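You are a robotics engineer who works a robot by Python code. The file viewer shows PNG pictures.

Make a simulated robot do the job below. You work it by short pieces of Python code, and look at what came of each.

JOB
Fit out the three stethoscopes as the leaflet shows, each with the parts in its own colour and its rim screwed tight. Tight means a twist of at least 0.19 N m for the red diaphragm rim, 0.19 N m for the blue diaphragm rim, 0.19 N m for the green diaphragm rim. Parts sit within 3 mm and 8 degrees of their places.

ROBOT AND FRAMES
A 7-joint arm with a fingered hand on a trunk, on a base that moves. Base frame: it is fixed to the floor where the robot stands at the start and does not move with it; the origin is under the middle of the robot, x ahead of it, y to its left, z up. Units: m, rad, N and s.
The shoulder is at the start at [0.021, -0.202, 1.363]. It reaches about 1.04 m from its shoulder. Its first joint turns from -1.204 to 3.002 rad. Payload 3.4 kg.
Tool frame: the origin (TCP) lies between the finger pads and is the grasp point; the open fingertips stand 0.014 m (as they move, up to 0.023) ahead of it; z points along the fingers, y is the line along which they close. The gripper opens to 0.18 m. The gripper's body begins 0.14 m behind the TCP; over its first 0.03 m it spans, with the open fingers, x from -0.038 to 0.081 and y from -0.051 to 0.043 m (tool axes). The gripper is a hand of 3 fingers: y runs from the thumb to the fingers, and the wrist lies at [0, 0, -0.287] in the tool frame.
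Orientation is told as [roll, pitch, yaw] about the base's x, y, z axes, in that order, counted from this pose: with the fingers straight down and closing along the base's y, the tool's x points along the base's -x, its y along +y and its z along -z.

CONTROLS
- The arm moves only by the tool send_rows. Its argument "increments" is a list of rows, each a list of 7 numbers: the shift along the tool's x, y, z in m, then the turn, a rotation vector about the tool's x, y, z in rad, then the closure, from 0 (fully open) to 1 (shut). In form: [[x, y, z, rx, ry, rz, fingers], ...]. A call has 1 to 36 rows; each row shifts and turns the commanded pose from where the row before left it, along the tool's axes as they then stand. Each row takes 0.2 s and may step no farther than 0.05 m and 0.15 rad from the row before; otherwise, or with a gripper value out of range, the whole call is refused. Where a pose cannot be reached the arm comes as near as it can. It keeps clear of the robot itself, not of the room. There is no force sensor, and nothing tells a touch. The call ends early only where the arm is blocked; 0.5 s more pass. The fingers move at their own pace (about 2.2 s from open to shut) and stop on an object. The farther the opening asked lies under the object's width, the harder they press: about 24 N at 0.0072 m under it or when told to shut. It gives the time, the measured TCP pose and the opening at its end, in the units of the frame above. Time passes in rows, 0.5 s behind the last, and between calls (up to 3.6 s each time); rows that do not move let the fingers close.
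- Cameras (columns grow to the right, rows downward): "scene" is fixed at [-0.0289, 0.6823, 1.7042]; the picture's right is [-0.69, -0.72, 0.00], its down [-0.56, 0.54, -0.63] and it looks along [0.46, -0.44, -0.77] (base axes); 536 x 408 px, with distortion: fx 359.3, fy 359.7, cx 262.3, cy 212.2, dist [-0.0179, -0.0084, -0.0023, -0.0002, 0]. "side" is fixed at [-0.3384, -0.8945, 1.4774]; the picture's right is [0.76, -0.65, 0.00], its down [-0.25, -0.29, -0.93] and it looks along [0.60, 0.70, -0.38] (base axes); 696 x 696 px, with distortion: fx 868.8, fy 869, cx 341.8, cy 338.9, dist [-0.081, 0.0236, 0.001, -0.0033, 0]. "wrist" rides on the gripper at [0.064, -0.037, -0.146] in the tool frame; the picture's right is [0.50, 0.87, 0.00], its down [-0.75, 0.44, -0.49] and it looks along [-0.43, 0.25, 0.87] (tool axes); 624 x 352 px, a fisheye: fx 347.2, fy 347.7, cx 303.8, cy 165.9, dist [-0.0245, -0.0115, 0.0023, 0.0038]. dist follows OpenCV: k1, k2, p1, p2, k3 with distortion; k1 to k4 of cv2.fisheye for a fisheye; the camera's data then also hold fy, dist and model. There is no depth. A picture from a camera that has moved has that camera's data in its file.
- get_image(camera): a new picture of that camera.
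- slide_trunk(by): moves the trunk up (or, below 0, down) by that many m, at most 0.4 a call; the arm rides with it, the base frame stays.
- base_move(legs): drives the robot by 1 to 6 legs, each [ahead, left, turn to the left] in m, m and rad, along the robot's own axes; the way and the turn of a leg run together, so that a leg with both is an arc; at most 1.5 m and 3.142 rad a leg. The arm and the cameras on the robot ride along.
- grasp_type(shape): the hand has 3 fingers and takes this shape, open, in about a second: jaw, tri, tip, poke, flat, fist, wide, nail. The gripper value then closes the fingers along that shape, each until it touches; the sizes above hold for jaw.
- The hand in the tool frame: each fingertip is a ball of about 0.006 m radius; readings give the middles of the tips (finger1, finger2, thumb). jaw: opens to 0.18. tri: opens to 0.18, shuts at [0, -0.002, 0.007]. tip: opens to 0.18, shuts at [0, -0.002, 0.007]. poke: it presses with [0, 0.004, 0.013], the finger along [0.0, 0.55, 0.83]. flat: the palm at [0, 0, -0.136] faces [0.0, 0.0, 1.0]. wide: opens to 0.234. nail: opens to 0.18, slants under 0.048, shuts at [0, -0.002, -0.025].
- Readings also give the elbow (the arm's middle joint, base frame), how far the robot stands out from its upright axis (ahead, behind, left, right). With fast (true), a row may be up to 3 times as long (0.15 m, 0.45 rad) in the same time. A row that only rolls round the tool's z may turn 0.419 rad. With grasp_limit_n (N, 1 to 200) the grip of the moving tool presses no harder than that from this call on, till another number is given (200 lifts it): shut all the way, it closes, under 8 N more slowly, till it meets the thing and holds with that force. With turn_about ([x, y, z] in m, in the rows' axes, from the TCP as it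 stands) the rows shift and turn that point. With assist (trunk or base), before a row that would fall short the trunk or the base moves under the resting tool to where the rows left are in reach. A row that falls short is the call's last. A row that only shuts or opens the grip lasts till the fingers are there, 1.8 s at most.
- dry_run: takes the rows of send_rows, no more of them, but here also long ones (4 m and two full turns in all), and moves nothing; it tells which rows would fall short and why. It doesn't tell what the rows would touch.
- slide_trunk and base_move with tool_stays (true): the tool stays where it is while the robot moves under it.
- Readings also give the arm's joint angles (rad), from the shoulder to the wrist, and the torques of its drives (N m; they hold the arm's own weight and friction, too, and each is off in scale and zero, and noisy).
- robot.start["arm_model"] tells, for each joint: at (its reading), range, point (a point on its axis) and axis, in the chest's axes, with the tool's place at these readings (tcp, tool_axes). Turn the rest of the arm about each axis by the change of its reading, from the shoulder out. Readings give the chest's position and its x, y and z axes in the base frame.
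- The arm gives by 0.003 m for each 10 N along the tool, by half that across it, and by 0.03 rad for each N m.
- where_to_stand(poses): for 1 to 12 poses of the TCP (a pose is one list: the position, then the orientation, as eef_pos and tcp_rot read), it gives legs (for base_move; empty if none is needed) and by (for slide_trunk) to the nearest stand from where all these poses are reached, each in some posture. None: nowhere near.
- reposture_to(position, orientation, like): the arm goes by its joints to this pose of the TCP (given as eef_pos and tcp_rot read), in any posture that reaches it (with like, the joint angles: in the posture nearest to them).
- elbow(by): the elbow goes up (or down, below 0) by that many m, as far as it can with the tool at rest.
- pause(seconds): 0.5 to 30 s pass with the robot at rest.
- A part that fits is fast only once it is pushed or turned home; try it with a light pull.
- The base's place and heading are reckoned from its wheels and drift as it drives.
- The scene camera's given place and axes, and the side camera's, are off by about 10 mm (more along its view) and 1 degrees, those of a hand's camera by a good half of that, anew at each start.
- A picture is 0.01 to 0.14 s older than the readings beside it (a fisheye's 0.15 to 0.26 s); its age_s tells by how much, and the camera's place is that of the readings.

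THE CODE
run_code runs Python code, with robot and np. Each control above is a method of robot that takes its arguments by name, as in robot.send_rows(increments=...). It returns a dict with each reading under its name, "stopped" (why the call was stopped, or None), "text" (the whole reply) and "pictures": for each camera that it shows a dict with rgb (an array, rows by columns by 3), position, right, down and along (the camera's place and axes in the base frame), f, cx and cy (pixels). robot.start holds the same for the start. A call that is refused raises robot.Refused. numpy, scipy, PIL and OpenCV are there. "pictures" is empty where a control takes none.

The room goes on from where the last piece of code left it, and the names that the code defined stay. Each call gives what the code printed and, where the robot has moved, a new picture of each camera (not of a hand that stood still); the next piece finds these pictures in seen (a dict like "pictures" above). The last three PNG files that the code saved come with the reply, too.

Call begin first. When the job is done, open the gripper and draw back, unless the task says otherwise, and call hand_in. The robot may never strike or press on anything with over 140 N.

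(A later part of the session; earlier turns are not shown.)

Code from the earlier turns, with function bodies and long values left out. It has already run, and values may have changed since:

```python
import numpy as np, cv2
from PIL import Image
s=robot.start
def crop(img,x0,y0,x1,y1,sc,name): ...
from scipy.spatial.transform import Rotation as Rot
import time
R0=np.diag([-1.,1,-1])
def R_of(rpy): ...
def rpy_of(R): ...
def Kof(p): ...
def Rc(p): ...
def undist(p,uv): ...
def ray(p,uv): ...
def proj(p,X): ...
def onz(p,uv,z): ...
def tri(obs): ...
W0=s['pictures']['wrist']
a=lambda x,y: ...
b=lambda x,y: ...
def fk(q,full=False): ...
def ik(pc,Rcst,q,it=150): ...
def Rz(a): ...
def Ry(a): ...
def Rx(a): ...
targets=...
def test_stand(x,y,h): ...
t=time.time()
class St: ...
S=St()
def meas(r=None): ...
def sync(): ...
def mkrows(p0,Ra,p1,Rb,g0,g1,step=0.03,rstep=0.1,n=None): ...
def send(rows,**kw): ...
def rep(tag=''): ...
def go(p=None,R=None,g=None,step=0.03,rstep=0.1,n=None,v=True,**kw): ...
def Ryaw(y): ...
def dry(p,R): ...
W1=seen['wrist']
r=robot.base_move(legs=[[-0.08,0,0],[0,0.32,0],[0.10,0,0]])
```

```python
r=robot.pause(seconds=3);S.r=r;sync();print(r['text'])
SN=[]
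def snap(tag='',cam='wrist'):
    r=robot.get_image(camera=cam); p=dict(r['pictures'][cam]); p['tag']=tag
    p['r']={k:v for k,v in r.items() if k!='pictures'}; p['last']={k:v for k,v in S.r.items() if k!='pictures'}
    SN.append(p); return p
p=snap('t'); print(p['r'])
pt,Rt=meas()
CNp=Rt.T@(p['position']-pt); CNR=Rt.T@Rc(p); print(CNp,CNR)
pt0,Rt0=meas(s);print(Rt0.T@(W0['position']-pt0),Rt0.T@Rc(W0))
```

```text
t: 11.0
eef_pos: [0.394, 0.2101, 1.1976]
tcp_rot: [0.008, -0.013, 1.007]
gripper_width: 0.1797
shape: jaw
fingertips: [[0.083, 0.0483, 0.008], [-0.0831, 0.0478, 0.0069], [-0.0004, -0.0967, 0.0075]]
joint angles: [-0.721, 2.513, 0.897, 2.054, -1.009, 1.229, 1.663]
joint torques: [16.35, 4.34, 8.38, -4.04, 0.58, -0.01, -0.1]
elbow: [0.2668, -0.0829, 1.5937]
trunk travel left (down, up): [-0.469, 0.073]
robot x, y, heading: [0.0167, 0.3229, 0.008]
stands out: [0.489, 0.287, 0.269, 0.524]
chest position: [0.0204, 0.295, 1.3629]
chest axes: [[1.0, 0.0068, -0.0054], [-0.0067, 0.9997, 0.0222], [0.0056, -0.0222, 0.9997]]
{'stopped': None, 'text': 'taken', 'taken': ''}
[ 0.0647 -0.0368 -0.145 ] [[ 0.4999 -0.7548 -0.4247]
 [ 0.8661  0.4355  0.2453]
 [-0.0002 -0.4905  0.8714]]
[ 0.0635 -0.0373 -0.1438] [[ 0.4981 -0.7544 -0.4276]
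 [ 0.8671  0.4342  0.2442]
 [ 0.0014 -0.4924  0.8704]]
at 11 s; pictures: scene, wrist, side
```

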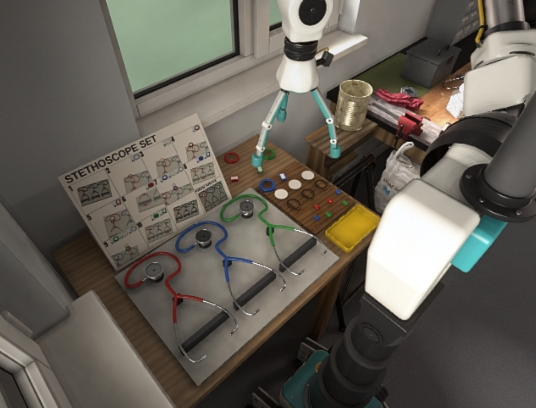

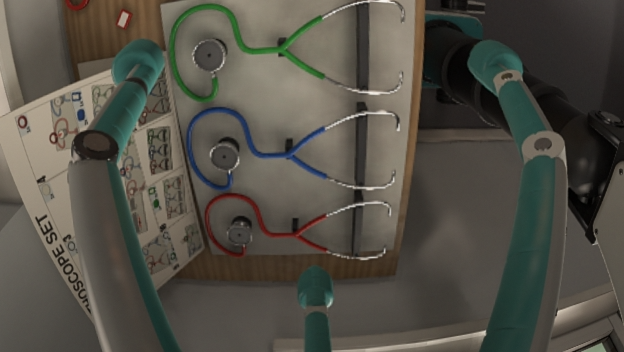

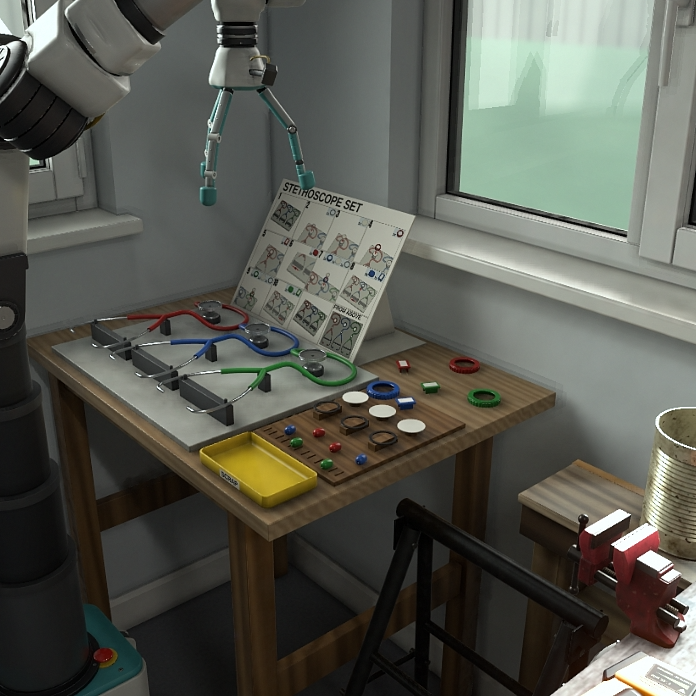

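```python
for i in range(14):
    r=robot.pause(seconds=0.6);S.r=r
    print(r['t'],r['eef_pos'],r['tcp_rot'],r['chest position'],r['robot x, y, heading'],r['chest axes'][2])
```

```text
11.6 [0.3927, 0.2231, 1.1999] [0.0, 0.0, 1.008] [0.0183, 0.3266, 1.3612] [0.0163, 0.3209, 0.007] [0.0047, 0.0014, 1.0]
12.2 [0.3932, 0.255, 1.2003] [-0.011, 0.018, 1.013] [0.0208, 0.3452, 1.3645] [0.0167, 0.3323, 0.006] [0.0053, 0.0101, 0.9999]
12.8 [0.3951, 0.2163, 1.1984] [0.004, -0.007, 1.006] [0.0201, 0.2999, 1.363] [0.0153, 0.3222, 0.013] [0.0057, -0.0196, 0.9998]
13.4 [0.3925, 0.2175, 1.198] [0.004, -0.005, 1.009] [0.0193, 0.3183, 1.3626] [0.0145, 0.3235, 0.006] [0.0048, -0.0044, 1.0]
14.0 [0.3933, 0.2525, 1.201] [-0.009, 0.017, 1.013] [0.0207, 0.3477, 1.3631] [0.0168, 0.331, 0.01] [0.0052, 0.012, 0.9999]
14.6 [0.3923, 0.2241, 1.1997] [0.0, -0.003, 1.009] [0.0202, 0.305, 1.3621] [0.0161, 0.3244, 0.006] [0.0057, -0.0155, 0.9999]
15.2 [0.3918, 0.2138, 1.1981] [0.006, -0.007, 1.006] [0.0192, 0.3111, 1.3629] [0.0129, 0.3228, 0.005] [0.0049, -0.0093, 0.9999]
15.8 [0.3931, 0.249, 1.2] [-0.008, 0.013, 1.01] [0.019, 0.3458, 1.3626] [0.0152, 0.3296, 0.008] [0.005, 0.0118, 0.9999]
16.4 [0.3944, 0.231, 1.1999] [-0.001, 0.001, 1.01] [0.0201, 0.3124, 1.364] [0.0156, 0.3247, 0.006] [0.0056, -0.0109, 0.9999]
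17.0 [0.3937, 0.2125, 1.1982] [0.007, -0.009, 1.006] [0.0205, 0.3055, 1.3624] [0.0171, 0.3212, 0.009] [0.0051, -0.0124, 0.9999]
17.6 [0.3924, 0.2451, 1.2003] [-0.007, 0.01, 1.009] [0.0193, 0.3421, 1.3627] [0.0118, 0.3268, 0.005] [0.0048, 0.0097, 0.9999]
18.2 [0.3937, 0.2364, 1.1999] [-0.005, 0.006, 1.011] [0.02, 0.3193, 1.3628] [0.013, 0.3311, 0.005] [0.0056, -0.0065, 1.0]
18.8 [0.3939, 0.2115, 1.198] [0.008, -0.009, 1.007] [0.0199, 0.3061, 1.3639] [0.0149, 0.3273, 0.008] [0.0053, -0.0139, 0.9999]
19.4 [0.3929, 0.2388, 1.2008] [-0.006, 0.01, 1.01] [0.0189, 0.3373, 1.3629] [0.0124, 0.3281, 0.002] [0.0048, 0.0066, 1.0]
at 19 s; pictures: scene, wrist, side
```

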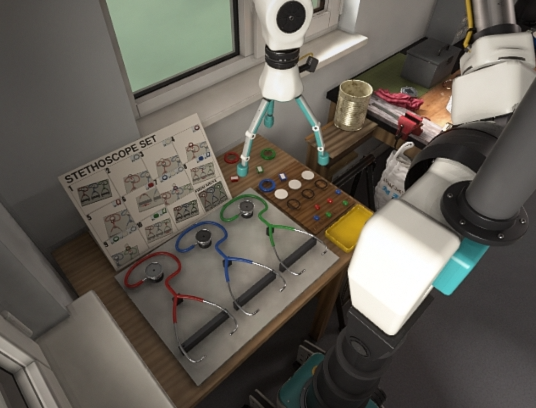

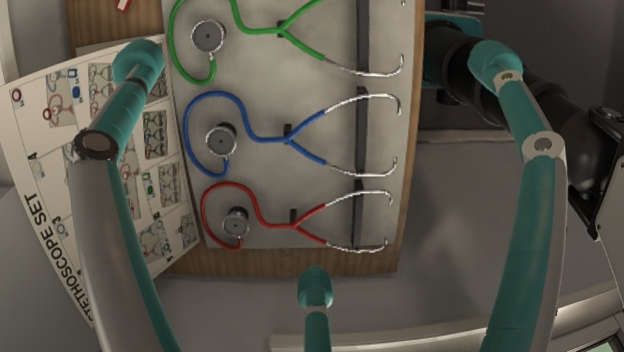

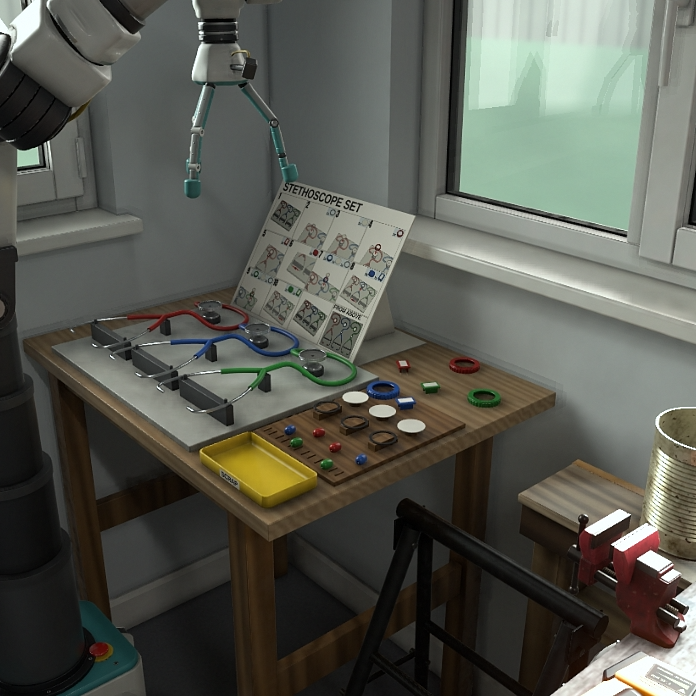

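```python
def sway(n=5,dt=0.5):
    P=[];C=[]
    for i in range(n):
        r=robot.pause(seconds=dt);S.r=r;P.append(r['eef_pos']);C.append(r['chest position'])
    P=np.array(P);C=np.array(C)
    print('t',r['t'],'tcp p-p mm',np.round(np.ptp(P,axis=0)*1000,1),'chest p-p',np.round(np.ptp(C,axis=0)*1000,1),'mean',P.mean(0))
for k in range(3):
    robot.pause(seconds=20); sway()
```

```text
t 41.9 tcp p-p mm [0. 0. 0.] chest p-p [0. 0. 0.] mean [0.3928 0.2285 1.1994]
t 64.5 tcp p-p mm [0. 0. 0.] chest p-p [0. 0. 0.] mean [0.3928 0.2285 1.1994]
t 87.0 tcp p-p mm [0. 0. 0.] chest p-p [0. 0. 0.] mean [0.3928 0.2285 1.1994]
at 87 s; pictures: scene, wrist, side
```

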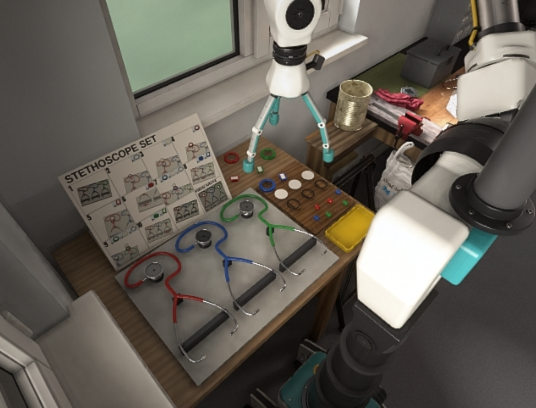

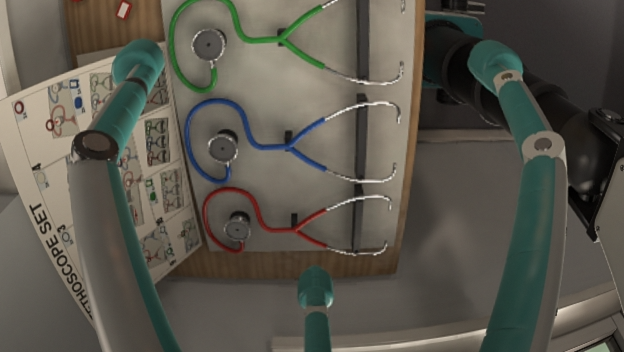

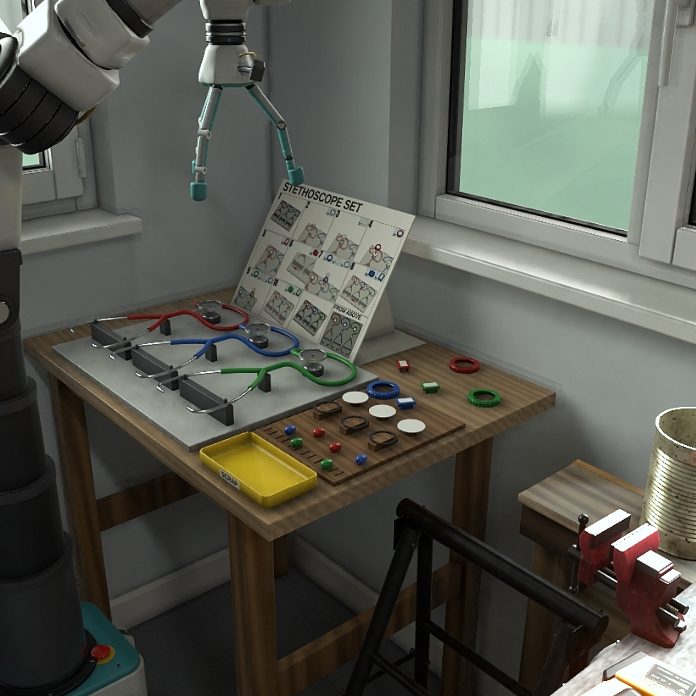

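```python
sync()
p=snap('t');pt,Rt=meas();print(Rt.T@(p['position']-pt),Rt.T@Rc(p))
CNp=np.array([0.064,-0.037,-0.1444]);CNR=Rc({'right':[0.5,0.866,0],'down':[-0.7545,0.4356,-0.491],'along':[-0.4252,0.2455,0.8712]})
def smrows(p0,Ra,p1,Rb,g,vmax=0.1,wmax=0.5,n=None,nmin=2):
    rv=Rot.from_matrix(Rb@Ra.T).as_rotvec();d=np.linalg.norm(p1-p0);an=np.linalg.norm(rv)
    if n is None: n=max(nmin,int(np.ceil(max(d/vmax,an/wmax)*1.57/0.2)))
    rows=[];p=p0;R=Ra
    for i in range(1,n+1):
        u=0.5-0.5*np.cos(np.pi*i/n)
        pn=p0+(p1-p0)*u;Rn=Rot.from_rotvec(rv*u).as_matrix()@Ra
        rows.append([float(x) for x in np.r_[R.T@(pn-p),Rot.from_matrix(R.T@Rn).as_rotvec(),g]])
        p,R=pn,Rn
    return rows
def settle(maxn=25):
    last=None
    for i in range(maxn):
        r=robot.pause(seconds=0.7);S.r=r
        cur=np.r_[r['eef_pos'],r['tcp_rot']]
        if last is not None and np.abs(cur-last).max()<1e-6: return i
        last=cur
    return -1
def mv(p=None,R=None,g=None,vmax=0.12,wmax=0.6,n=None,v=True,st=True,chk=True,**kw):
    p=S.p if p is None else np.array(p,float); R=S.R if R is None else R; g=S.g if g is None else g
    if chk and (np.linalg.norm(p-S.p)>0.03 or np.linalg.norm(R-S.R)>0.15):
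        d=dry(p,R)
        if not d.startswith('every row'): raise RuntimeError(d)
    rows=smrows(S.p,S.R,p,R,g,vmax,wmax,n)
    if len(rows)>36 and n is None:
        r2=smrows(S.p,S.R,p,R,g,n=36);A=np.array(r2)
        if np.linalg.norm(A[:,:3],axis=1).max()<0.04 and np.linalg.norm(A[:,3:6],axis=1).max()<0.145 and vmax>=0.1: rows=r2
    r=send(rows,**kw)
    if r['stopped']: raise RuntimeError('stopped '+str(r['stopped']))
    k=settle() if st else 0
    if v: rep('s%d'%k)
    return r
def campose(target,dist,elev,az=0.0):
    # camera looks at target, 'elev' rad below the horizontal, heading az; image down = up/forward
    al=np.array([np.cos(elev)*np.cos(az),np.cos(elev)*np.sin(az),-np.sin(elev)])
    rt=np.array([-np.sin(az),np.cos(az),0]);dn=np.cross(al,rt)
    Rcam=np.array([rt,dn,al]).T;pc=np.array(target)-dist*al
    R=Rcam@CNR.T
    return pc-R@CNp,R
def tips(p,R): return p+np.array(S.r['fingertips'])@R.T
LN=np.array([-0.87,0.03,0.5]);LN/=np.linalg.norm(LN);LC=np.array([0.77,0.40,1.08])
for tg,d,el in [((0.705,0.40,0.97),0.40,0.7),((0.725,0.50,1.0),0.28,0.65),((0.725,0.30,1.0),0.28,0.65),((0.665,0.50,0.89),0.28,0.8)]:
    p,R=campose(tg,d,el);T=tips(p,R)
    print(p,rpy_of(R),'clear',(T-LC)@LN,T[:,2]);print(dry(p,R))
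```

```text
[ 0.0632 -0.0368 -0.1431] [[ 0.502  -0.753  -0.4253]
 [ 0.8648  0.4371  0.247 ]
 [-0.0001 -0.4918  0.8707]]
[0.5189 0.4    1.1183] [ 0.1847 -0.308  -0.5524] clear [0.2635 0.1703 0.259 ] [1.0941 1.1454 1.0945]
would fall short: row 6, 7, 8, 9, 10, 11, 12 (row 6: joint 1, 2 at its end (1 is at the shoulder); short by 0.004 m and 0.017 rad; another posture of the arm reaches the last pose; with assist the robot looks for a place from which the rows are in reach)
fingertips at the last pose, as now bent (base frame): [[0.476, 0.484, 1.094], [0.611, 0.401, 1.145], [0.476, 0.317, 1.095]]
[0.6272 0.5    1.0662] [ 0.2126 -0.3504 -0.5614] clear [0.1445 0.057  0.1401] [1.0399 1.0979 1.0403]
would fall short: row 4, 5, 6, 7, 8, 9, 10, 11, 12 (row 4: joint 1, 2 at its end (1 is at the shoulder); short by 0.017 m and 0.07 rad; another posture of the arm reaches the last pose; with assist the robot looks for a place from which the rows are in reach)
fingertips at the last pose, as now bent (base frame): [[0.585, 0.584, 1.04], [0.717, 0.501, 1.097], [0.586, 0.418, 1.04]]
[0.6272 0.3    1.0662] [ 0.2126 -0.3504 -0.5614] clear [0.1385 0.051  0.1341] [1.0399 1.0979 1.0403]
would fall short: row 9, 10, 11, 12 (row 9: joint 1, 2 at its end (1 is at the shoulder); short by 0.011 m and 0.052 rad; another posture of the arm reaches the last pose; with assist the robot looks for a place from which the rows are in reach)
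fingertips at the last pose, as now bent (base frame): [[0.586, 0.384, 1.04], [0.718, 0.301, 1.098], [0.586, 0.217, 1.041]]
[0.5782 0.5    0.9701] [ 0.131  -0.2225 -0.5383] clear [0.1453 0.0414 0.1408] [0.9502 0.9878 0.9506]
would fall short: row 4, 5, 6, 7, 8, 9, 10, 11, 12 (row 4: joint 1, 2 at its end (1 is at the shoulder); short by 0.031 m and 0.105 rad; another posture of the arm reaches the last pose; with assist the robot looks for a place from which the rows are in reach)
fingertips at the last pose, as now bent (base frame): [[0.533, 0.583, 0.95], [0.672, 0.501, 0.987], [0.534, 0.417, 0.951]]
at 87 s; pictures: scene, wrist, side
```

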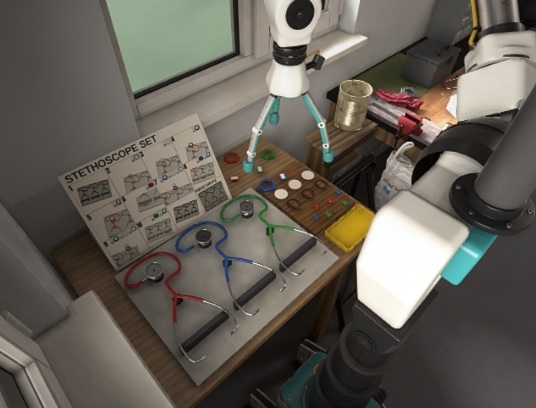

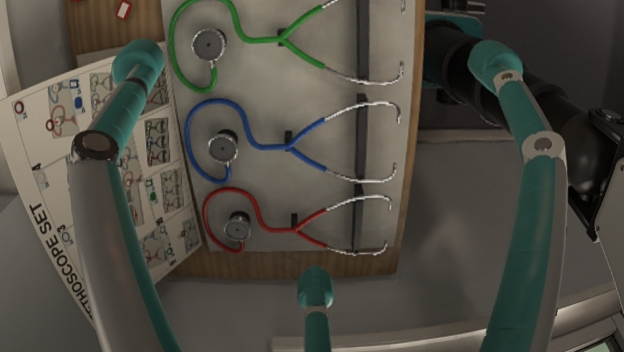

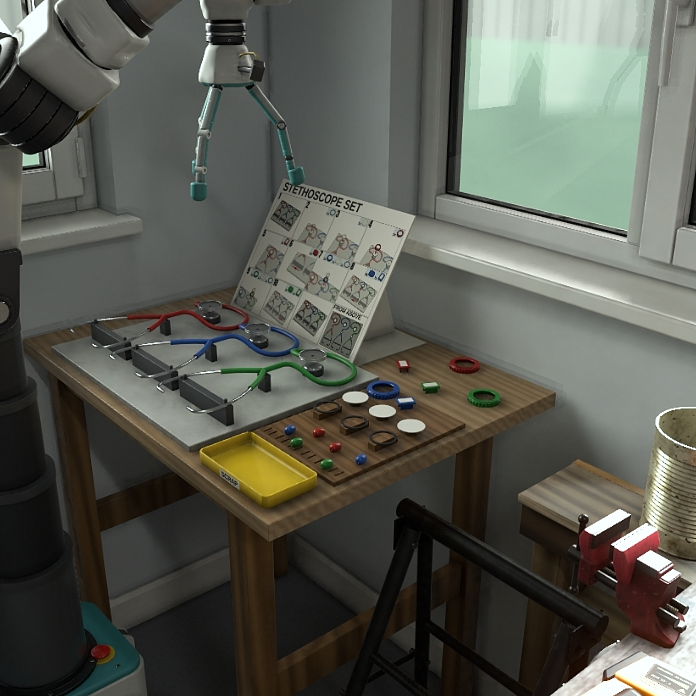

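```python
r=robot.elbow(by=-0.25);S.r=r;print(r['text']);print(settle());rep()
for tg,d,el in [((0.705,0.40,0.97),0.40,0.7),((0.725,0.50,1.0),0.28,0.65),((0.725,0.30,1.0),0.28,0.65),((0.665,0.50,0.89),0.28,0.8)]:
    p,R=campose(tg,d,el);print(dry(p,R))
```

```text
t: 88.5
eef_pos: [0.3925, 0.2283, 1.1996]
tcp_rot: [-0.001, 0.001, 1.007]
gripper_width: 0.1797
shape: jaw
fingertips: [[0.083, 0.0483, 0.008], [-0.0831, 0.0478, 0.0069], [-0.0004, -0.0967, 0.0075]]
joint angles: [-1.124, 2.384, 1.393, 2.042, -1.232, 1.552, 1.819]
joint torques: [17.03, 2.96, 9.2, -3.33, 0.61, 0.17, 0.03]
elbow: [0.3131, -0.1113, 1.4858]
out of reach, approached as far as the arm can: row 1
trunk travel left (down, up): [-0.469, 0.073]
robot x, y, heading: [0.0182, 0.3283, 0.004]
stands out: [0.485, 0.285, 0.268, 0.522]
chest position: [0.0195, 0.3215, 1.3627]
chest axes: [[1.0, 0.007, -0.0051], [-0.007, 1.0, 0.0041], [0.0051, -0.004, 1.0]]
3
 t 91.3 pos [0.3929 0.2285 1.1994] rpy [-0.001  0.001  1.007] err mm [0.1 0.  0. ] rot [-0.001 -0.001  0.   ] w 0.1797 q [-1.12  2.38  1.39  2.04 -1.23  1.55  1.82]
would fall short: row 6, 7, 8, 9, 10, 11, 12 (row 6: joint 1, 2 at its end (1 is at the shoulder); short by 0.004 m and 0.017 rad; another posture of the arm reaches the last pose; with assist the robot looks for a place from which the rows are in reach)
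fingertips at the last pose, as now bent (base frame): [[0.476, 0.484, 1.094], [0.611, 0.401, 1.145], [0.476, 0.317, 1.095]]
would fall short: row 4, 5, 6, 7, 8, 9, 10, 11, 12 (row 4: joint 1, 2 at its end (1 is at the shoulder); short by 0.017 m and 0.07 rad; another posture of the arm reaches the last pose; with assist the robot looks for a place from which the rows are in reach)
fingertips at the last pose, as now bent (base frame): [[0.585, 0.584, 1.04], [0.717, 0.501, 1.097], [0.586, 0.418, 1.04]]
would fall short: row 9, 10, 11, 12 (row 9: joint 1, 2 at its end (1 is at the shoulder); short by 0.011 m and 0.052 rad; another posture of the arm reaches the last pose; with assist the robot looks for a place from which the rows are in reach)
fingertips at the last pose, as now bent (base frame): [[0.586, 0.384, 1.04], [0.718, 0.301, 1.098], [0.586, 0.217, 1.041]]
would fall short: row 4, 5, 6, 7, 8, 9, 10, 11, 12 (row 4: joint 1, 2 at its end (1 is at the shoulder); short by 0.031 m and 0.105 rad; another posture of the arm reaches the last pose; with assist the robot looks for a place from which the rows are in reach)
fingertips at the last pose, as now bent (base frame): [[0.533, 0.583, 0.95], [0.672, 0.501, 0.987], [0.534, 0.417, 0.951]]
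at 91 s; pictures: scene, wrist, side
```

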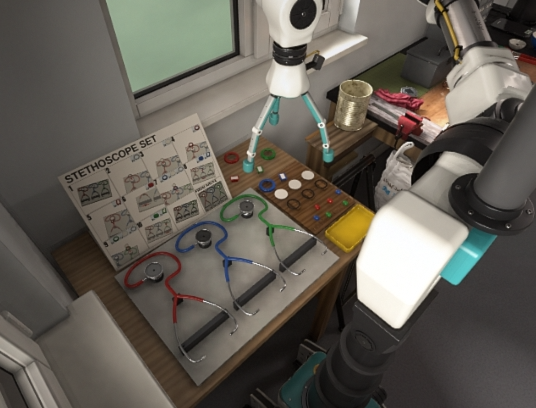

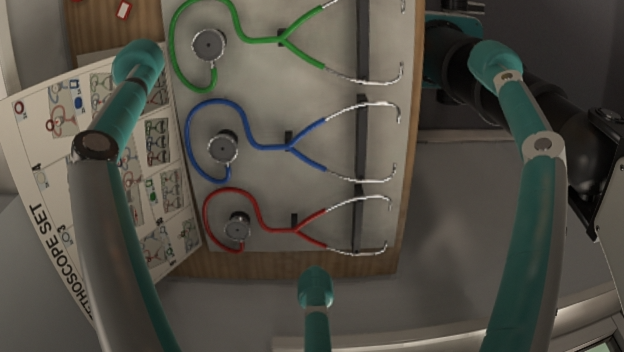

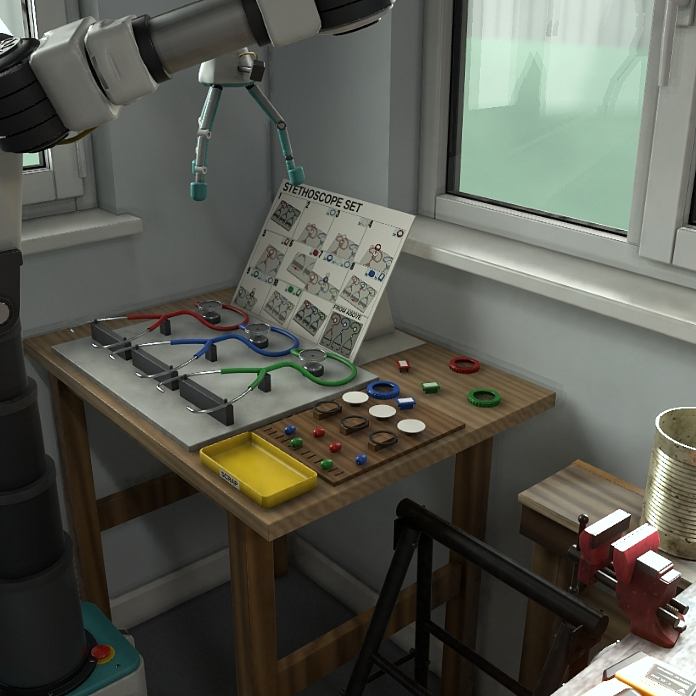

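```python
def tochest(p,R,r=None):
    r=r or S.r
    C=np.array(r['chest axes']).T;c=np.array(r['chest position'])
    return C.T@(p-c),C.T@R
qn=np.array(S.r['joint angles'])
pc,Rcs=tochest(S.p,S.R);print(fk(qn)[0],pc)
for seed in [[2.0,0.76,-1.75,2.04,-1.23,1.55,1.8],[1.5,0.6,-1.3,2.0,-1.3,1.8,1.9]]:
    q,e=ik(pc,Rcs,seed);print(q,e,fk(q,True)[2][3])
tp=np.array([0.40,0.10,1.17]);tR=Ryaw(0.0)
pc,Rcs=tochest(tp,tR)
q,e=ik(pc,Rcs,[1.5,0.8,-1.5,2.0,-1.3,1.6,1.9]);print(q,e,fk(q,True)[2][3])
try:
    r=robot.reposture_to(position=[float(x) for x in tp],orientation=[0,0,0],like=[float(x) for x in q]);S.r=r;print(r['text']);print(settle());sync();rep()
except robot.Refused as e: print('refused',e)
```

```text
[ 0.3714 -0.0922 -0.1586] [ 0.3732 -0.0965 -0.1609]
[ 2.01    0.7722 -1.7478  2.04   -1.2362  1.5522  1.8074] 6.553622613165612e-05 [ 0.2893 -0.4427  0.1237]
[ 1.604   0.7369 -1.2607  2.0321 -1.3997  1.8572  1.8942] 0.0001863793775275593 [ 0.3227 -0.433   0.0222]
[ 1.719   1.13   -1.4769  2.0788 -1.4066  1.737   2.5433] 1.2488678220973003e-05 [ 0.2081 -0.5314  0.0338]
t: 98.0
eef_pos: [0.4004, 0.1, 1.1703]
tcp_rot: [0.007, 0.003, 0.0]
gripper_width: 0.1797
shape: jaw
fingertips: [[0.083, 0.0483, 0.008], [-0.0831, 0.0478, 0.0069], [-0.0004, -0.0967, 0.0075]]
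joint angles: [1.513, 1.115, -1.293, 2.096, -1.48, 1.777, 2.566]
joint torques: [15.8, 0.52, 8.97, -0.66, 0.71, 0.13, 0.06]
elbow: [0.2352, -0.2043, 1.3869]
trunk travel left (down, up): [-0.469, 0.073]
robot x, y, heading: [0.0181, 0.3283, 0.004]
stands out: [0.491, 0.286, 0.267, 0.617]
chest position: [0.0194, 0.3209, 1.3857]
chest axes: [[1.0, 0.0071, -0.0037], [-0.0071, 1.0, 0.005], [0.0037, -0.005, 1.0]]
2
 t 100.1 pos [0.4003 0.0999 1.1704] rpy [0.007 0.003 0.   ] err mm [0. 0. 0.] rot [0. 0. 0.] w 0.1797 q [ 1.51  1.12 -1.29  2.1  -1.48  1.78  2.57]
at 100 s; pictures: scene, wrist, side
```

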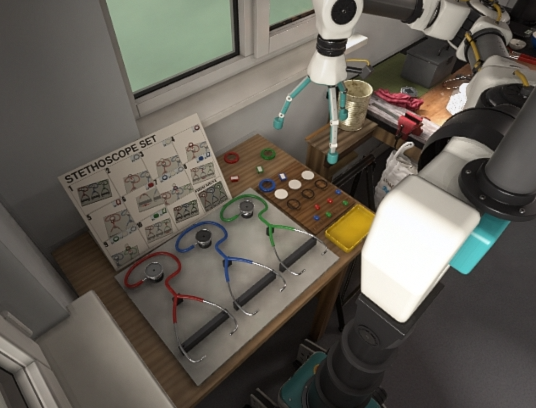

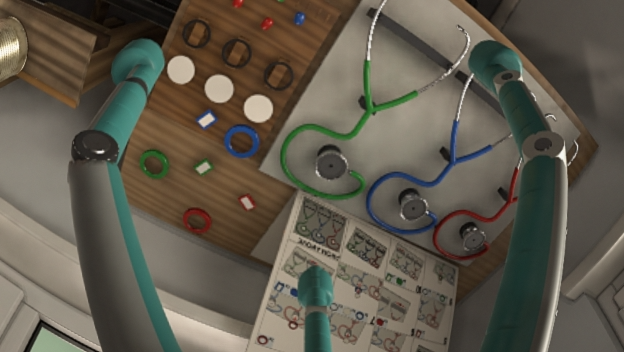

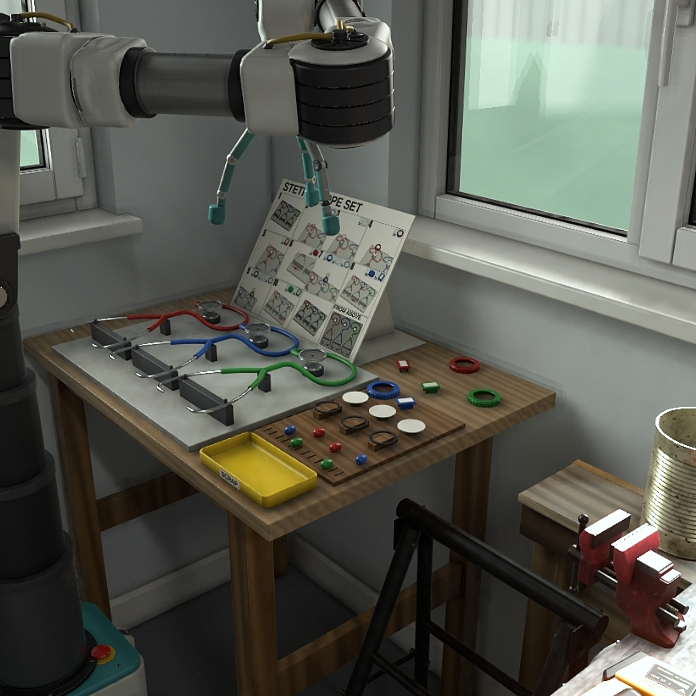

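```python
def campose(target,dist,elev,az=0.0,roll=0.0):
    al=np.array([np.cos(elev)*np.cos(az),np.cos(elev)*np.sin(az),-np.sin(elev)])
    rt=np.array([-np.sin(az),np.cos(az),0]);dn=np.cross(al,rt)
    Rcam=np.array([rt,dn,al]).T@Rz(roll);pc=np.array(target)-dist*al
    R=Rcam@CNR.T
    return pc-R@CNp,R
for roll in [0,-0.5,-1.0,-1.57]:
  for tg,d,el in [((0.705,0.40,0.97),0.40,0.7),((0.725,0.50,1.0),0.28,0.65),((0.725,0.30,1.0),0.28,0.65),((0.665,0.50,0.89),0.28,0.8)]:
    p,R=campose(tg,d,el,0,roll);T=tips(p,R)
    print(roll,p,rpy_of(R),'clear',((T-LC)@LN).min().round(3),T[:,2].min().round(3),dry(p,R).split('\n')[0][:110])
```

```text
0 [0.5189 0.4    1.1183] [ 0.1847 -0.308  -0.5524] clear 0.17 1.094 would fall short: row 8, 9, 10, 11, 12 (row 8: joint 3, 7 at its end (1 is at the shoulder); short by 0.026 m 
0 [0.6272 0.5    1.0662] [ 0.2126 -0.3504 -0.5614] clear 0.057 1.04 every row is in reach
0 [0.6272 0.3    1.0662] [ 0.2126 -0.3504 -0.5614] clear 0.051 1.04 every row is in reach
0 [0.5782 0.5    0.9701] [ 0.131  -0.2225 -0.5383] clear 0.041 0.95 every row is in reach
-0.5 [0.5194 0.3969 1.1189] [-0.203  -0.4289 -0.0849] clear 0.173 1.068 would fall short: row 12 (row 12: joint 3, 7 at its end (1 is at the shoulder); short by 0.008 m and 0.017 rad
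-0.5 [0.6277 0.4969 1.0668] [-0.1982 -0.4787 -0.087 ] clear 0.059 1.013 every row is in reach
-0.5 [0.6277 0.2969 1.0668] [-0.1982 -0.4787 -0.087 ] clear 0.053 1.013 every row is in reach
-0.5 [0.5788 0.4969 0.9706] [-0.2119 -0.3292 -0.0816] clear 0.045 0.927 every row is in reach
-1.0 [0.5208 0.3946 1.1206] [-0.6113 -0.3679  0.4016] clear 0.178 1.059 every row is in reach
-1.0 [0.629  0.4946 1.0685] [-0.6326 -0.4138  0.4097] clear 0.063 1.003 every row is in reach
-1.0 [0.629  0.2946 1.0685] [-0.6326 -0.4138  0.4097] clear 0.057 1.003 every row is in reach
-1.0 [0.5803 0.4946 0.9721] [-0.5707 -0.2756  0.3887] clear 0.053 0.918 every row is in reach
-1.57 [0.523  0.3935 1.1232] [-0.9705 -0.1092  0.8611] clear 0.186 1.07 every row is in reach
-1.57 [0.6311 0.4935 1.0713] [-1.0088 -0.1417  0.8659] clear 0.069 1.015 every row is in reach
-1.57 [0.6311 0.2935 1.0713] [-1.0088 -0.1417  0.8659] clear 0.063 1.015 every row is in reach
-1.57 [0.5828 0.4935 0.9745] [-0.8946 -0.0438  0.8553] clear 0.064 0.928 every row is in reach
at 100 s; pictures: scene, wrist, side
```

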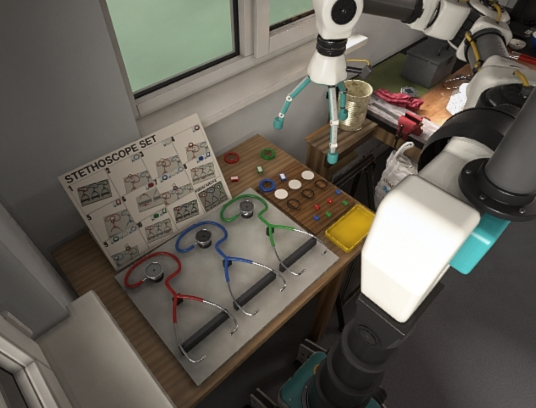

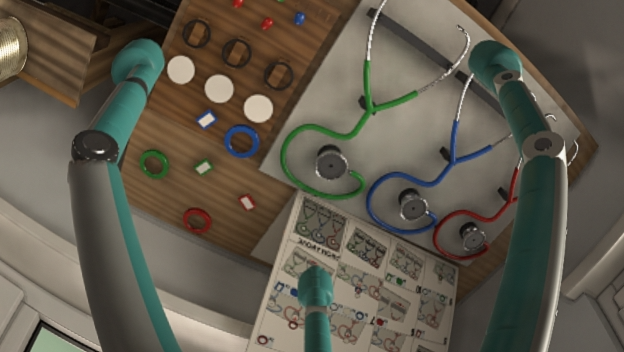

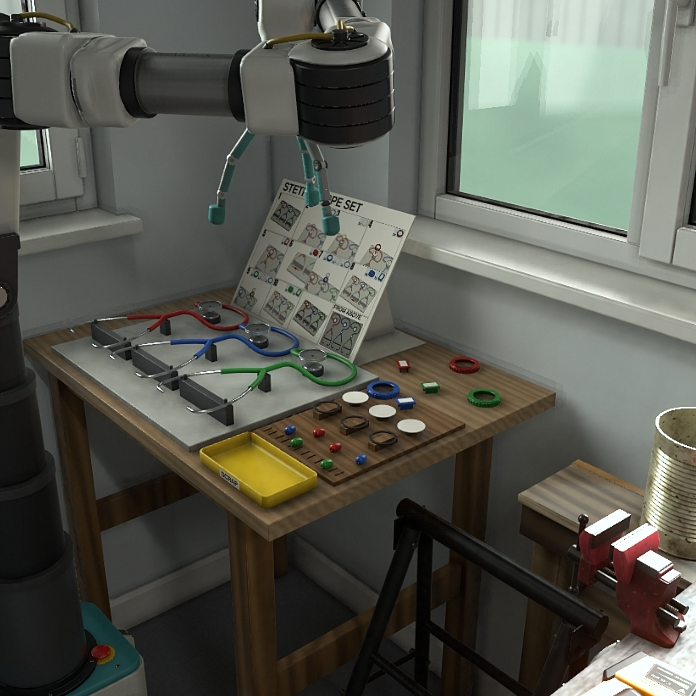

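```python
def rectify(p,O,U,V,wu,hv,res):
    # O centre, U image right, V image down (unit, world); wu,hv size in m; res px/m
    w,h=int(wu*res),int(hv*res)
    uu,vv=np.meshgrid((np.arange(w)-(w-1)/2)/res,(np.arange(h)-(h-1)/2)/res)
    X=np.array(O)+uu[...,None]*np.array(U)+vv[...,None]*np.array(V)
    uv=proj(p,X.reshape(-1,3)).reshape(h,w,2).astype(np.float32)
    return cv2.remap(p['rgb'],uv[...,0],uv[...,1],cv2.INTER_LANCZOS4)
LU=np.cross([0,0,1],LN);LU/=np.linalg.norm(LU);LV=np.cross(LU,LN)
print(LU,LV)
def sv(img,name): Image.fromarray(img).save(name)
LP=[]
for i,tg in enumerate([(0.725,0.29,1.0),(0.727,0.40,1.0),(0.73,0.51,1.0)]):
    p,R=campose(tg,0.27,0.62,0,-0.4);mv(p,R);P=snap('leaf');LP.append(P)
    sv(rectify(P,tg,LU,LV,0.3,0.24,4500),'abc'[i]+'.png')
```

```text
[-0.0345 -0.9994  0.    ] [-0.4978  0.0172 -0.8671]
s2 t 106.8 pos [0.6341 0.286  1.0569] rpy [-0.107 -0.499 -0.19 ] err mm [ 0.4 -1.5 -0.9] rot [-0.004 -0.001 -0.001] w 0.1797 q [ 1.41  0.41 -1.49  1.62 -2.23  1.62  2.98]
s3 t 111.6 pos [0.6348 0.3967 1.0574] rpy [-0.107 -0.499 -0.19 ] err mm [-0.9 -0.8 -0.4] rot [-0.004 -0.001 -0.001] w 0.1797 q [ 1.4   0.14 -1.47  1.4  -2.26  1.66  3.01]
s3 t 117.0 pos [0.6384 0.5064 1.0568] rpy [-0.107 -0.499 -0.19 ] err mm [-0.3 -1.1 -1. ] rot [-0.004 -0.001 -0.001] w 0.1797 q [ 1.4  -0.16 -1.45  1.07 -2.3   1.64  2.98]
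at 117 s; pictures: scene, wrist, side, a.png, b.png, c.png
```

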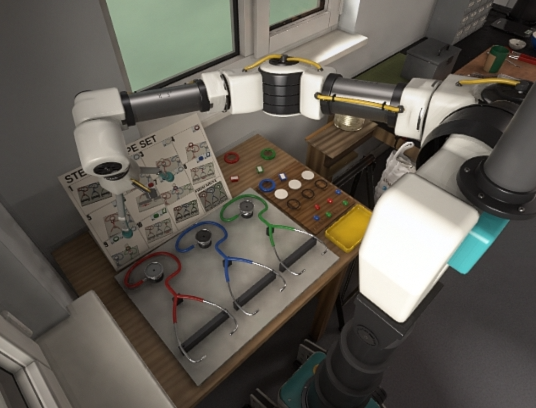

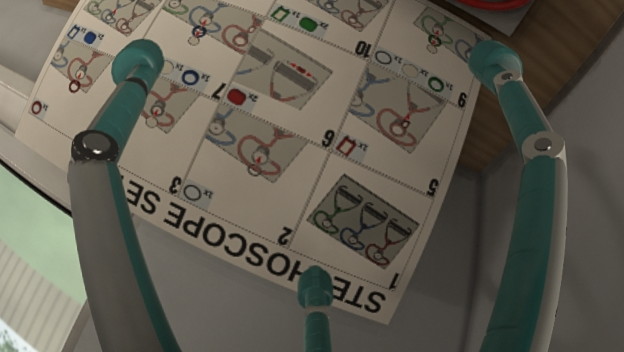

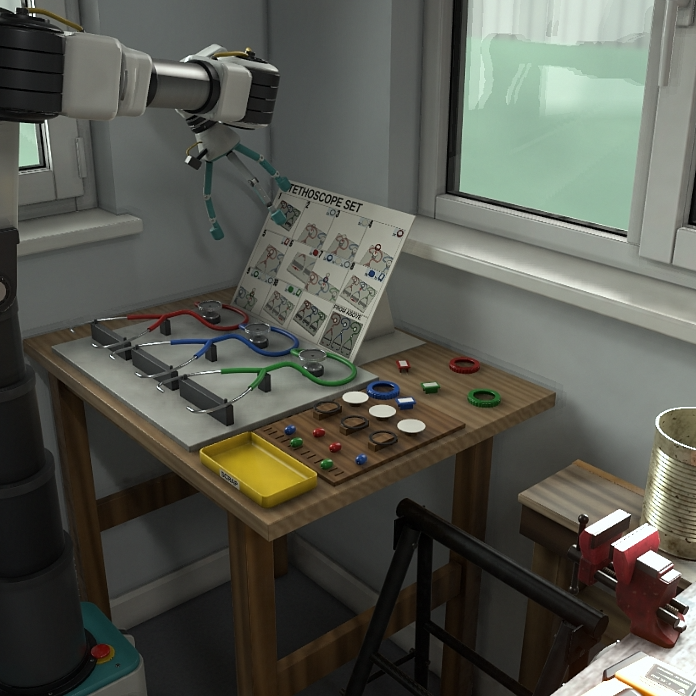

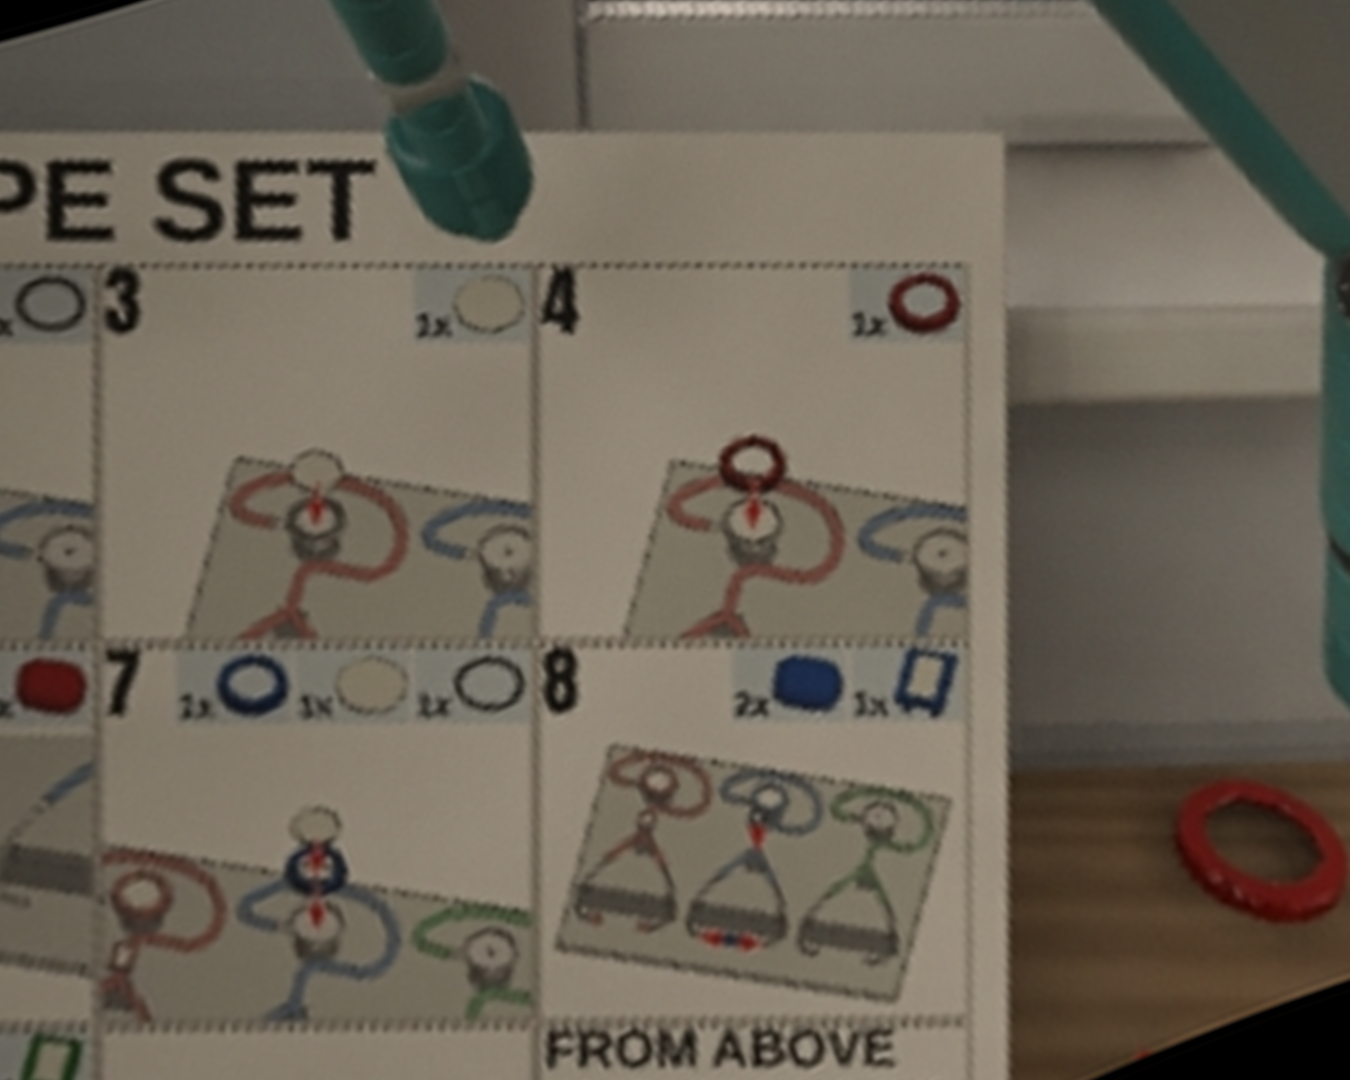

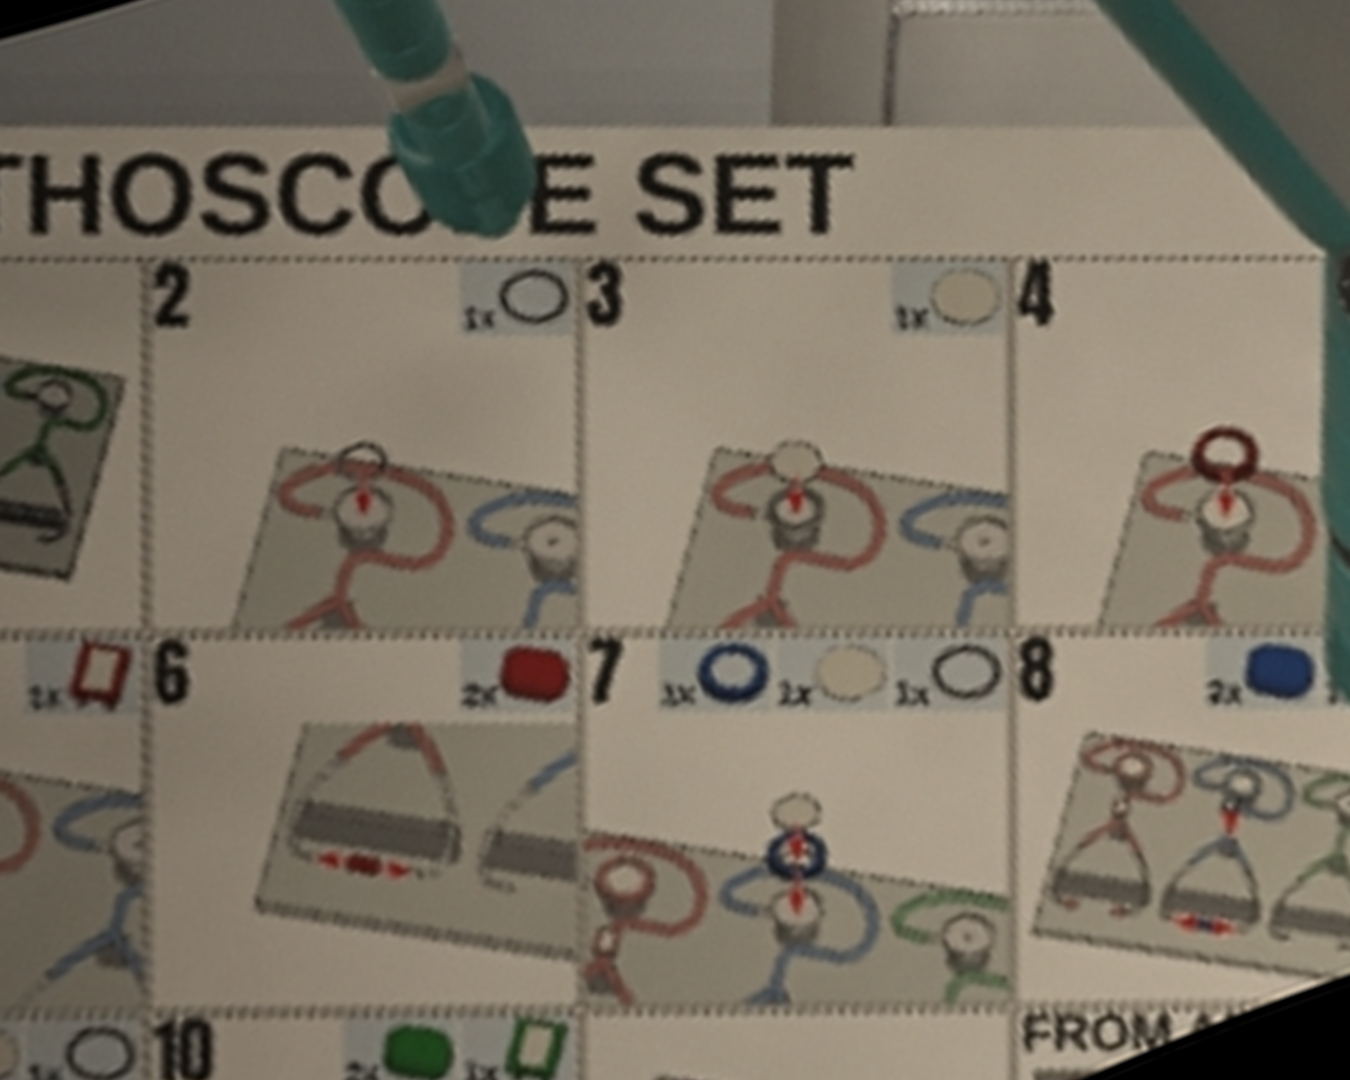

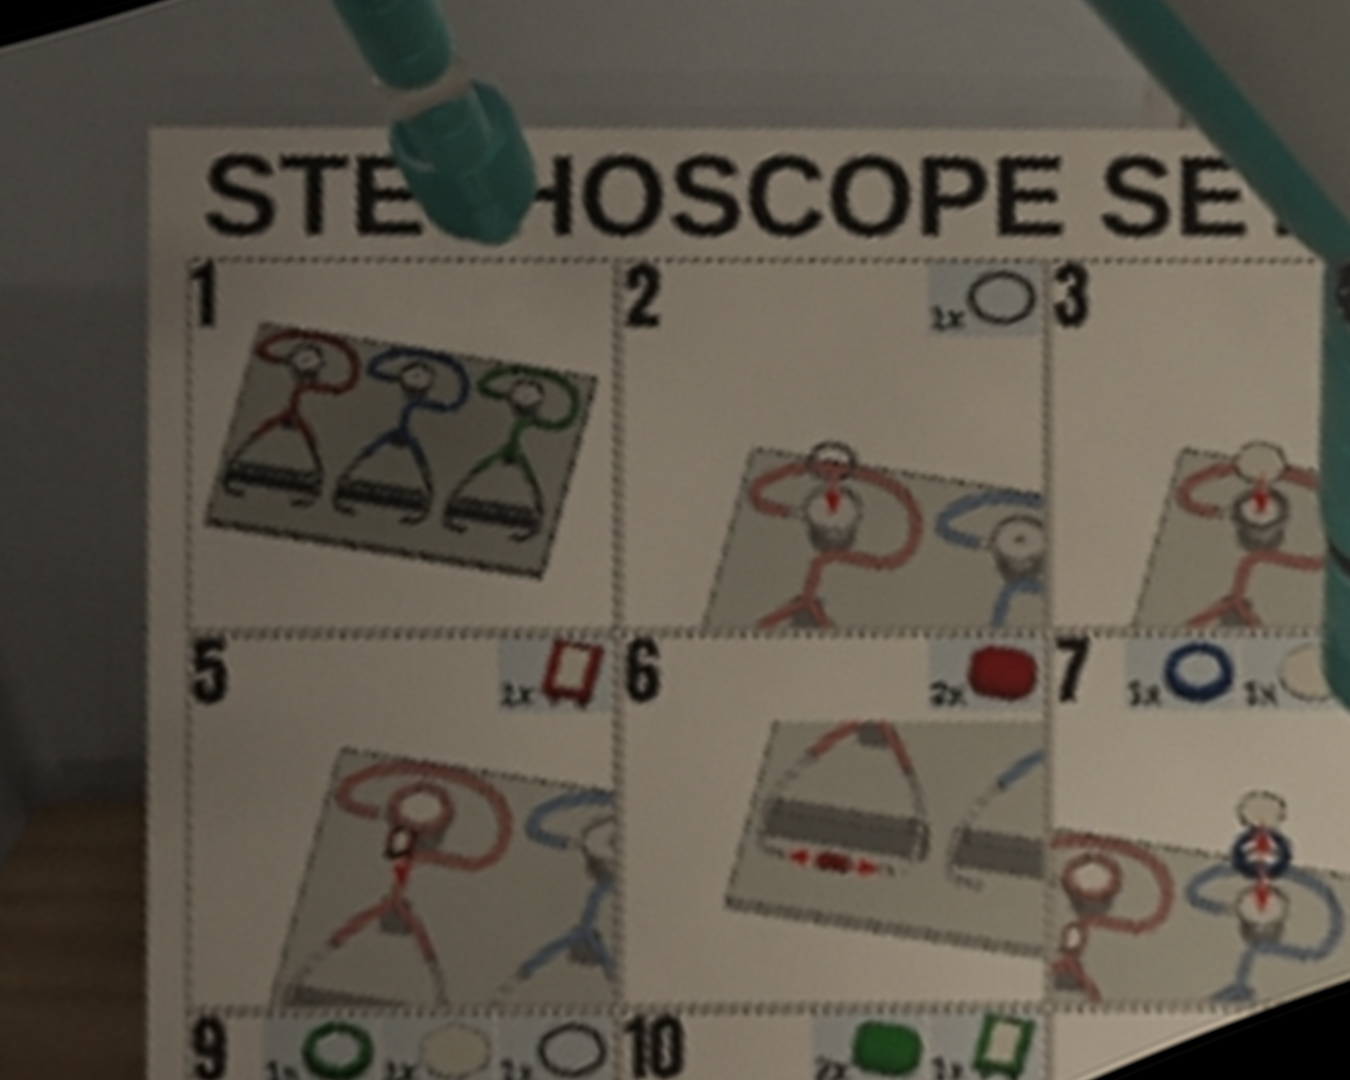

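```python
for i,tg in enumerate([(0.675,0.50,0.90),(0.67,0.36,0.895),(0.665,0.27,0.895)]):
    p,R=campose(tg,0.26,0.75,0,-0.45);T=tips(p,R);print(((T-LC)@LN).min(),T[:,2].min())
    assert ((T-LC)@LN).min()>0.03 and T[:,2].min()>0.905
    mv(p,R);P=snap('leaf');LP.append(P)
    sv(rectify(P,np.array(tg)+LV*0.0,LU,LV,0.24,0.19,5500),'abc'[i]+'.png')
```

```text
0.025249524111234618 0.9171638901549645
Traceback (most recent call last):
  File "code16", line 4, in <module>
    assert ((T-LC)@LN).min()>0.03 and T[:,2].min()>0.905
           ^^^^^^^^^^^^^^^^^^^^^^^^^^^^^^^^^^^^^^^^^^^^^
AssertionError
at 117 s; pictures: none, as the robot has not moved
```

```python
for i,tg in enumerate([(0.675,0.50,0.90),(0.67,0.36,0.895),(0.665,0.27,0.895)]):
    p,R=campose(tg,0.275,0.72,0,-0.45);T=tips(p,R);print(((T-LC)@LN).min(),T[:,2].min())
    assert ((T-LC)@LN).min()>0.03 and T[:,2].min()>0.905
    mv(p,R);P=snap('leaf');LP.append(P)
    sv(rectify(P,np.array(tg)+LV*0.0,LU,LV,0.24,0.19,5500),'abc'[i]+'.png')
```

```text
0.0421779148411985 0.9228379323477917
s2 t 121.0 pos [0.5864 0.4967 0.9684] rpy [-0.171 -0.413 -0.128] err mm [ 0.2 -0.5 -1.6] rot [-0.007 -0.007  0.002] w 0.1797 q [ 1.28 -0.14 -1.51  1.12 -2.32  1.64  3.  ]
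0.03983702657208574 0.9178379323477915
s2 t 125.5 pos [0.5822 0.3542 0.9642] rpy [-0.171 -0.413 -0.128] err mm [ 1.  -3.  -0.8] rot [-0.007 -0.007  0.002] w 0.1797 q [ 1.27  0.23 -1.52  1.52 -2.3   1.66  3.02]
0.04148062897380314 0.9178379323477915
s3 t 130.0 pos [0.5762 0.2655 0.9647] rpy [-0.171 -0.413 -0.128] err mm [-0.  -1.7 -0.3] rot [-0.007 -0.007  0.002] w 0.1797 q [ 1.27  0.46 -1.5   1.71 -2.28  1.64  2.98]
at 130 s; pictures: scene, wrist, side, a.png, b.png, c.png
```

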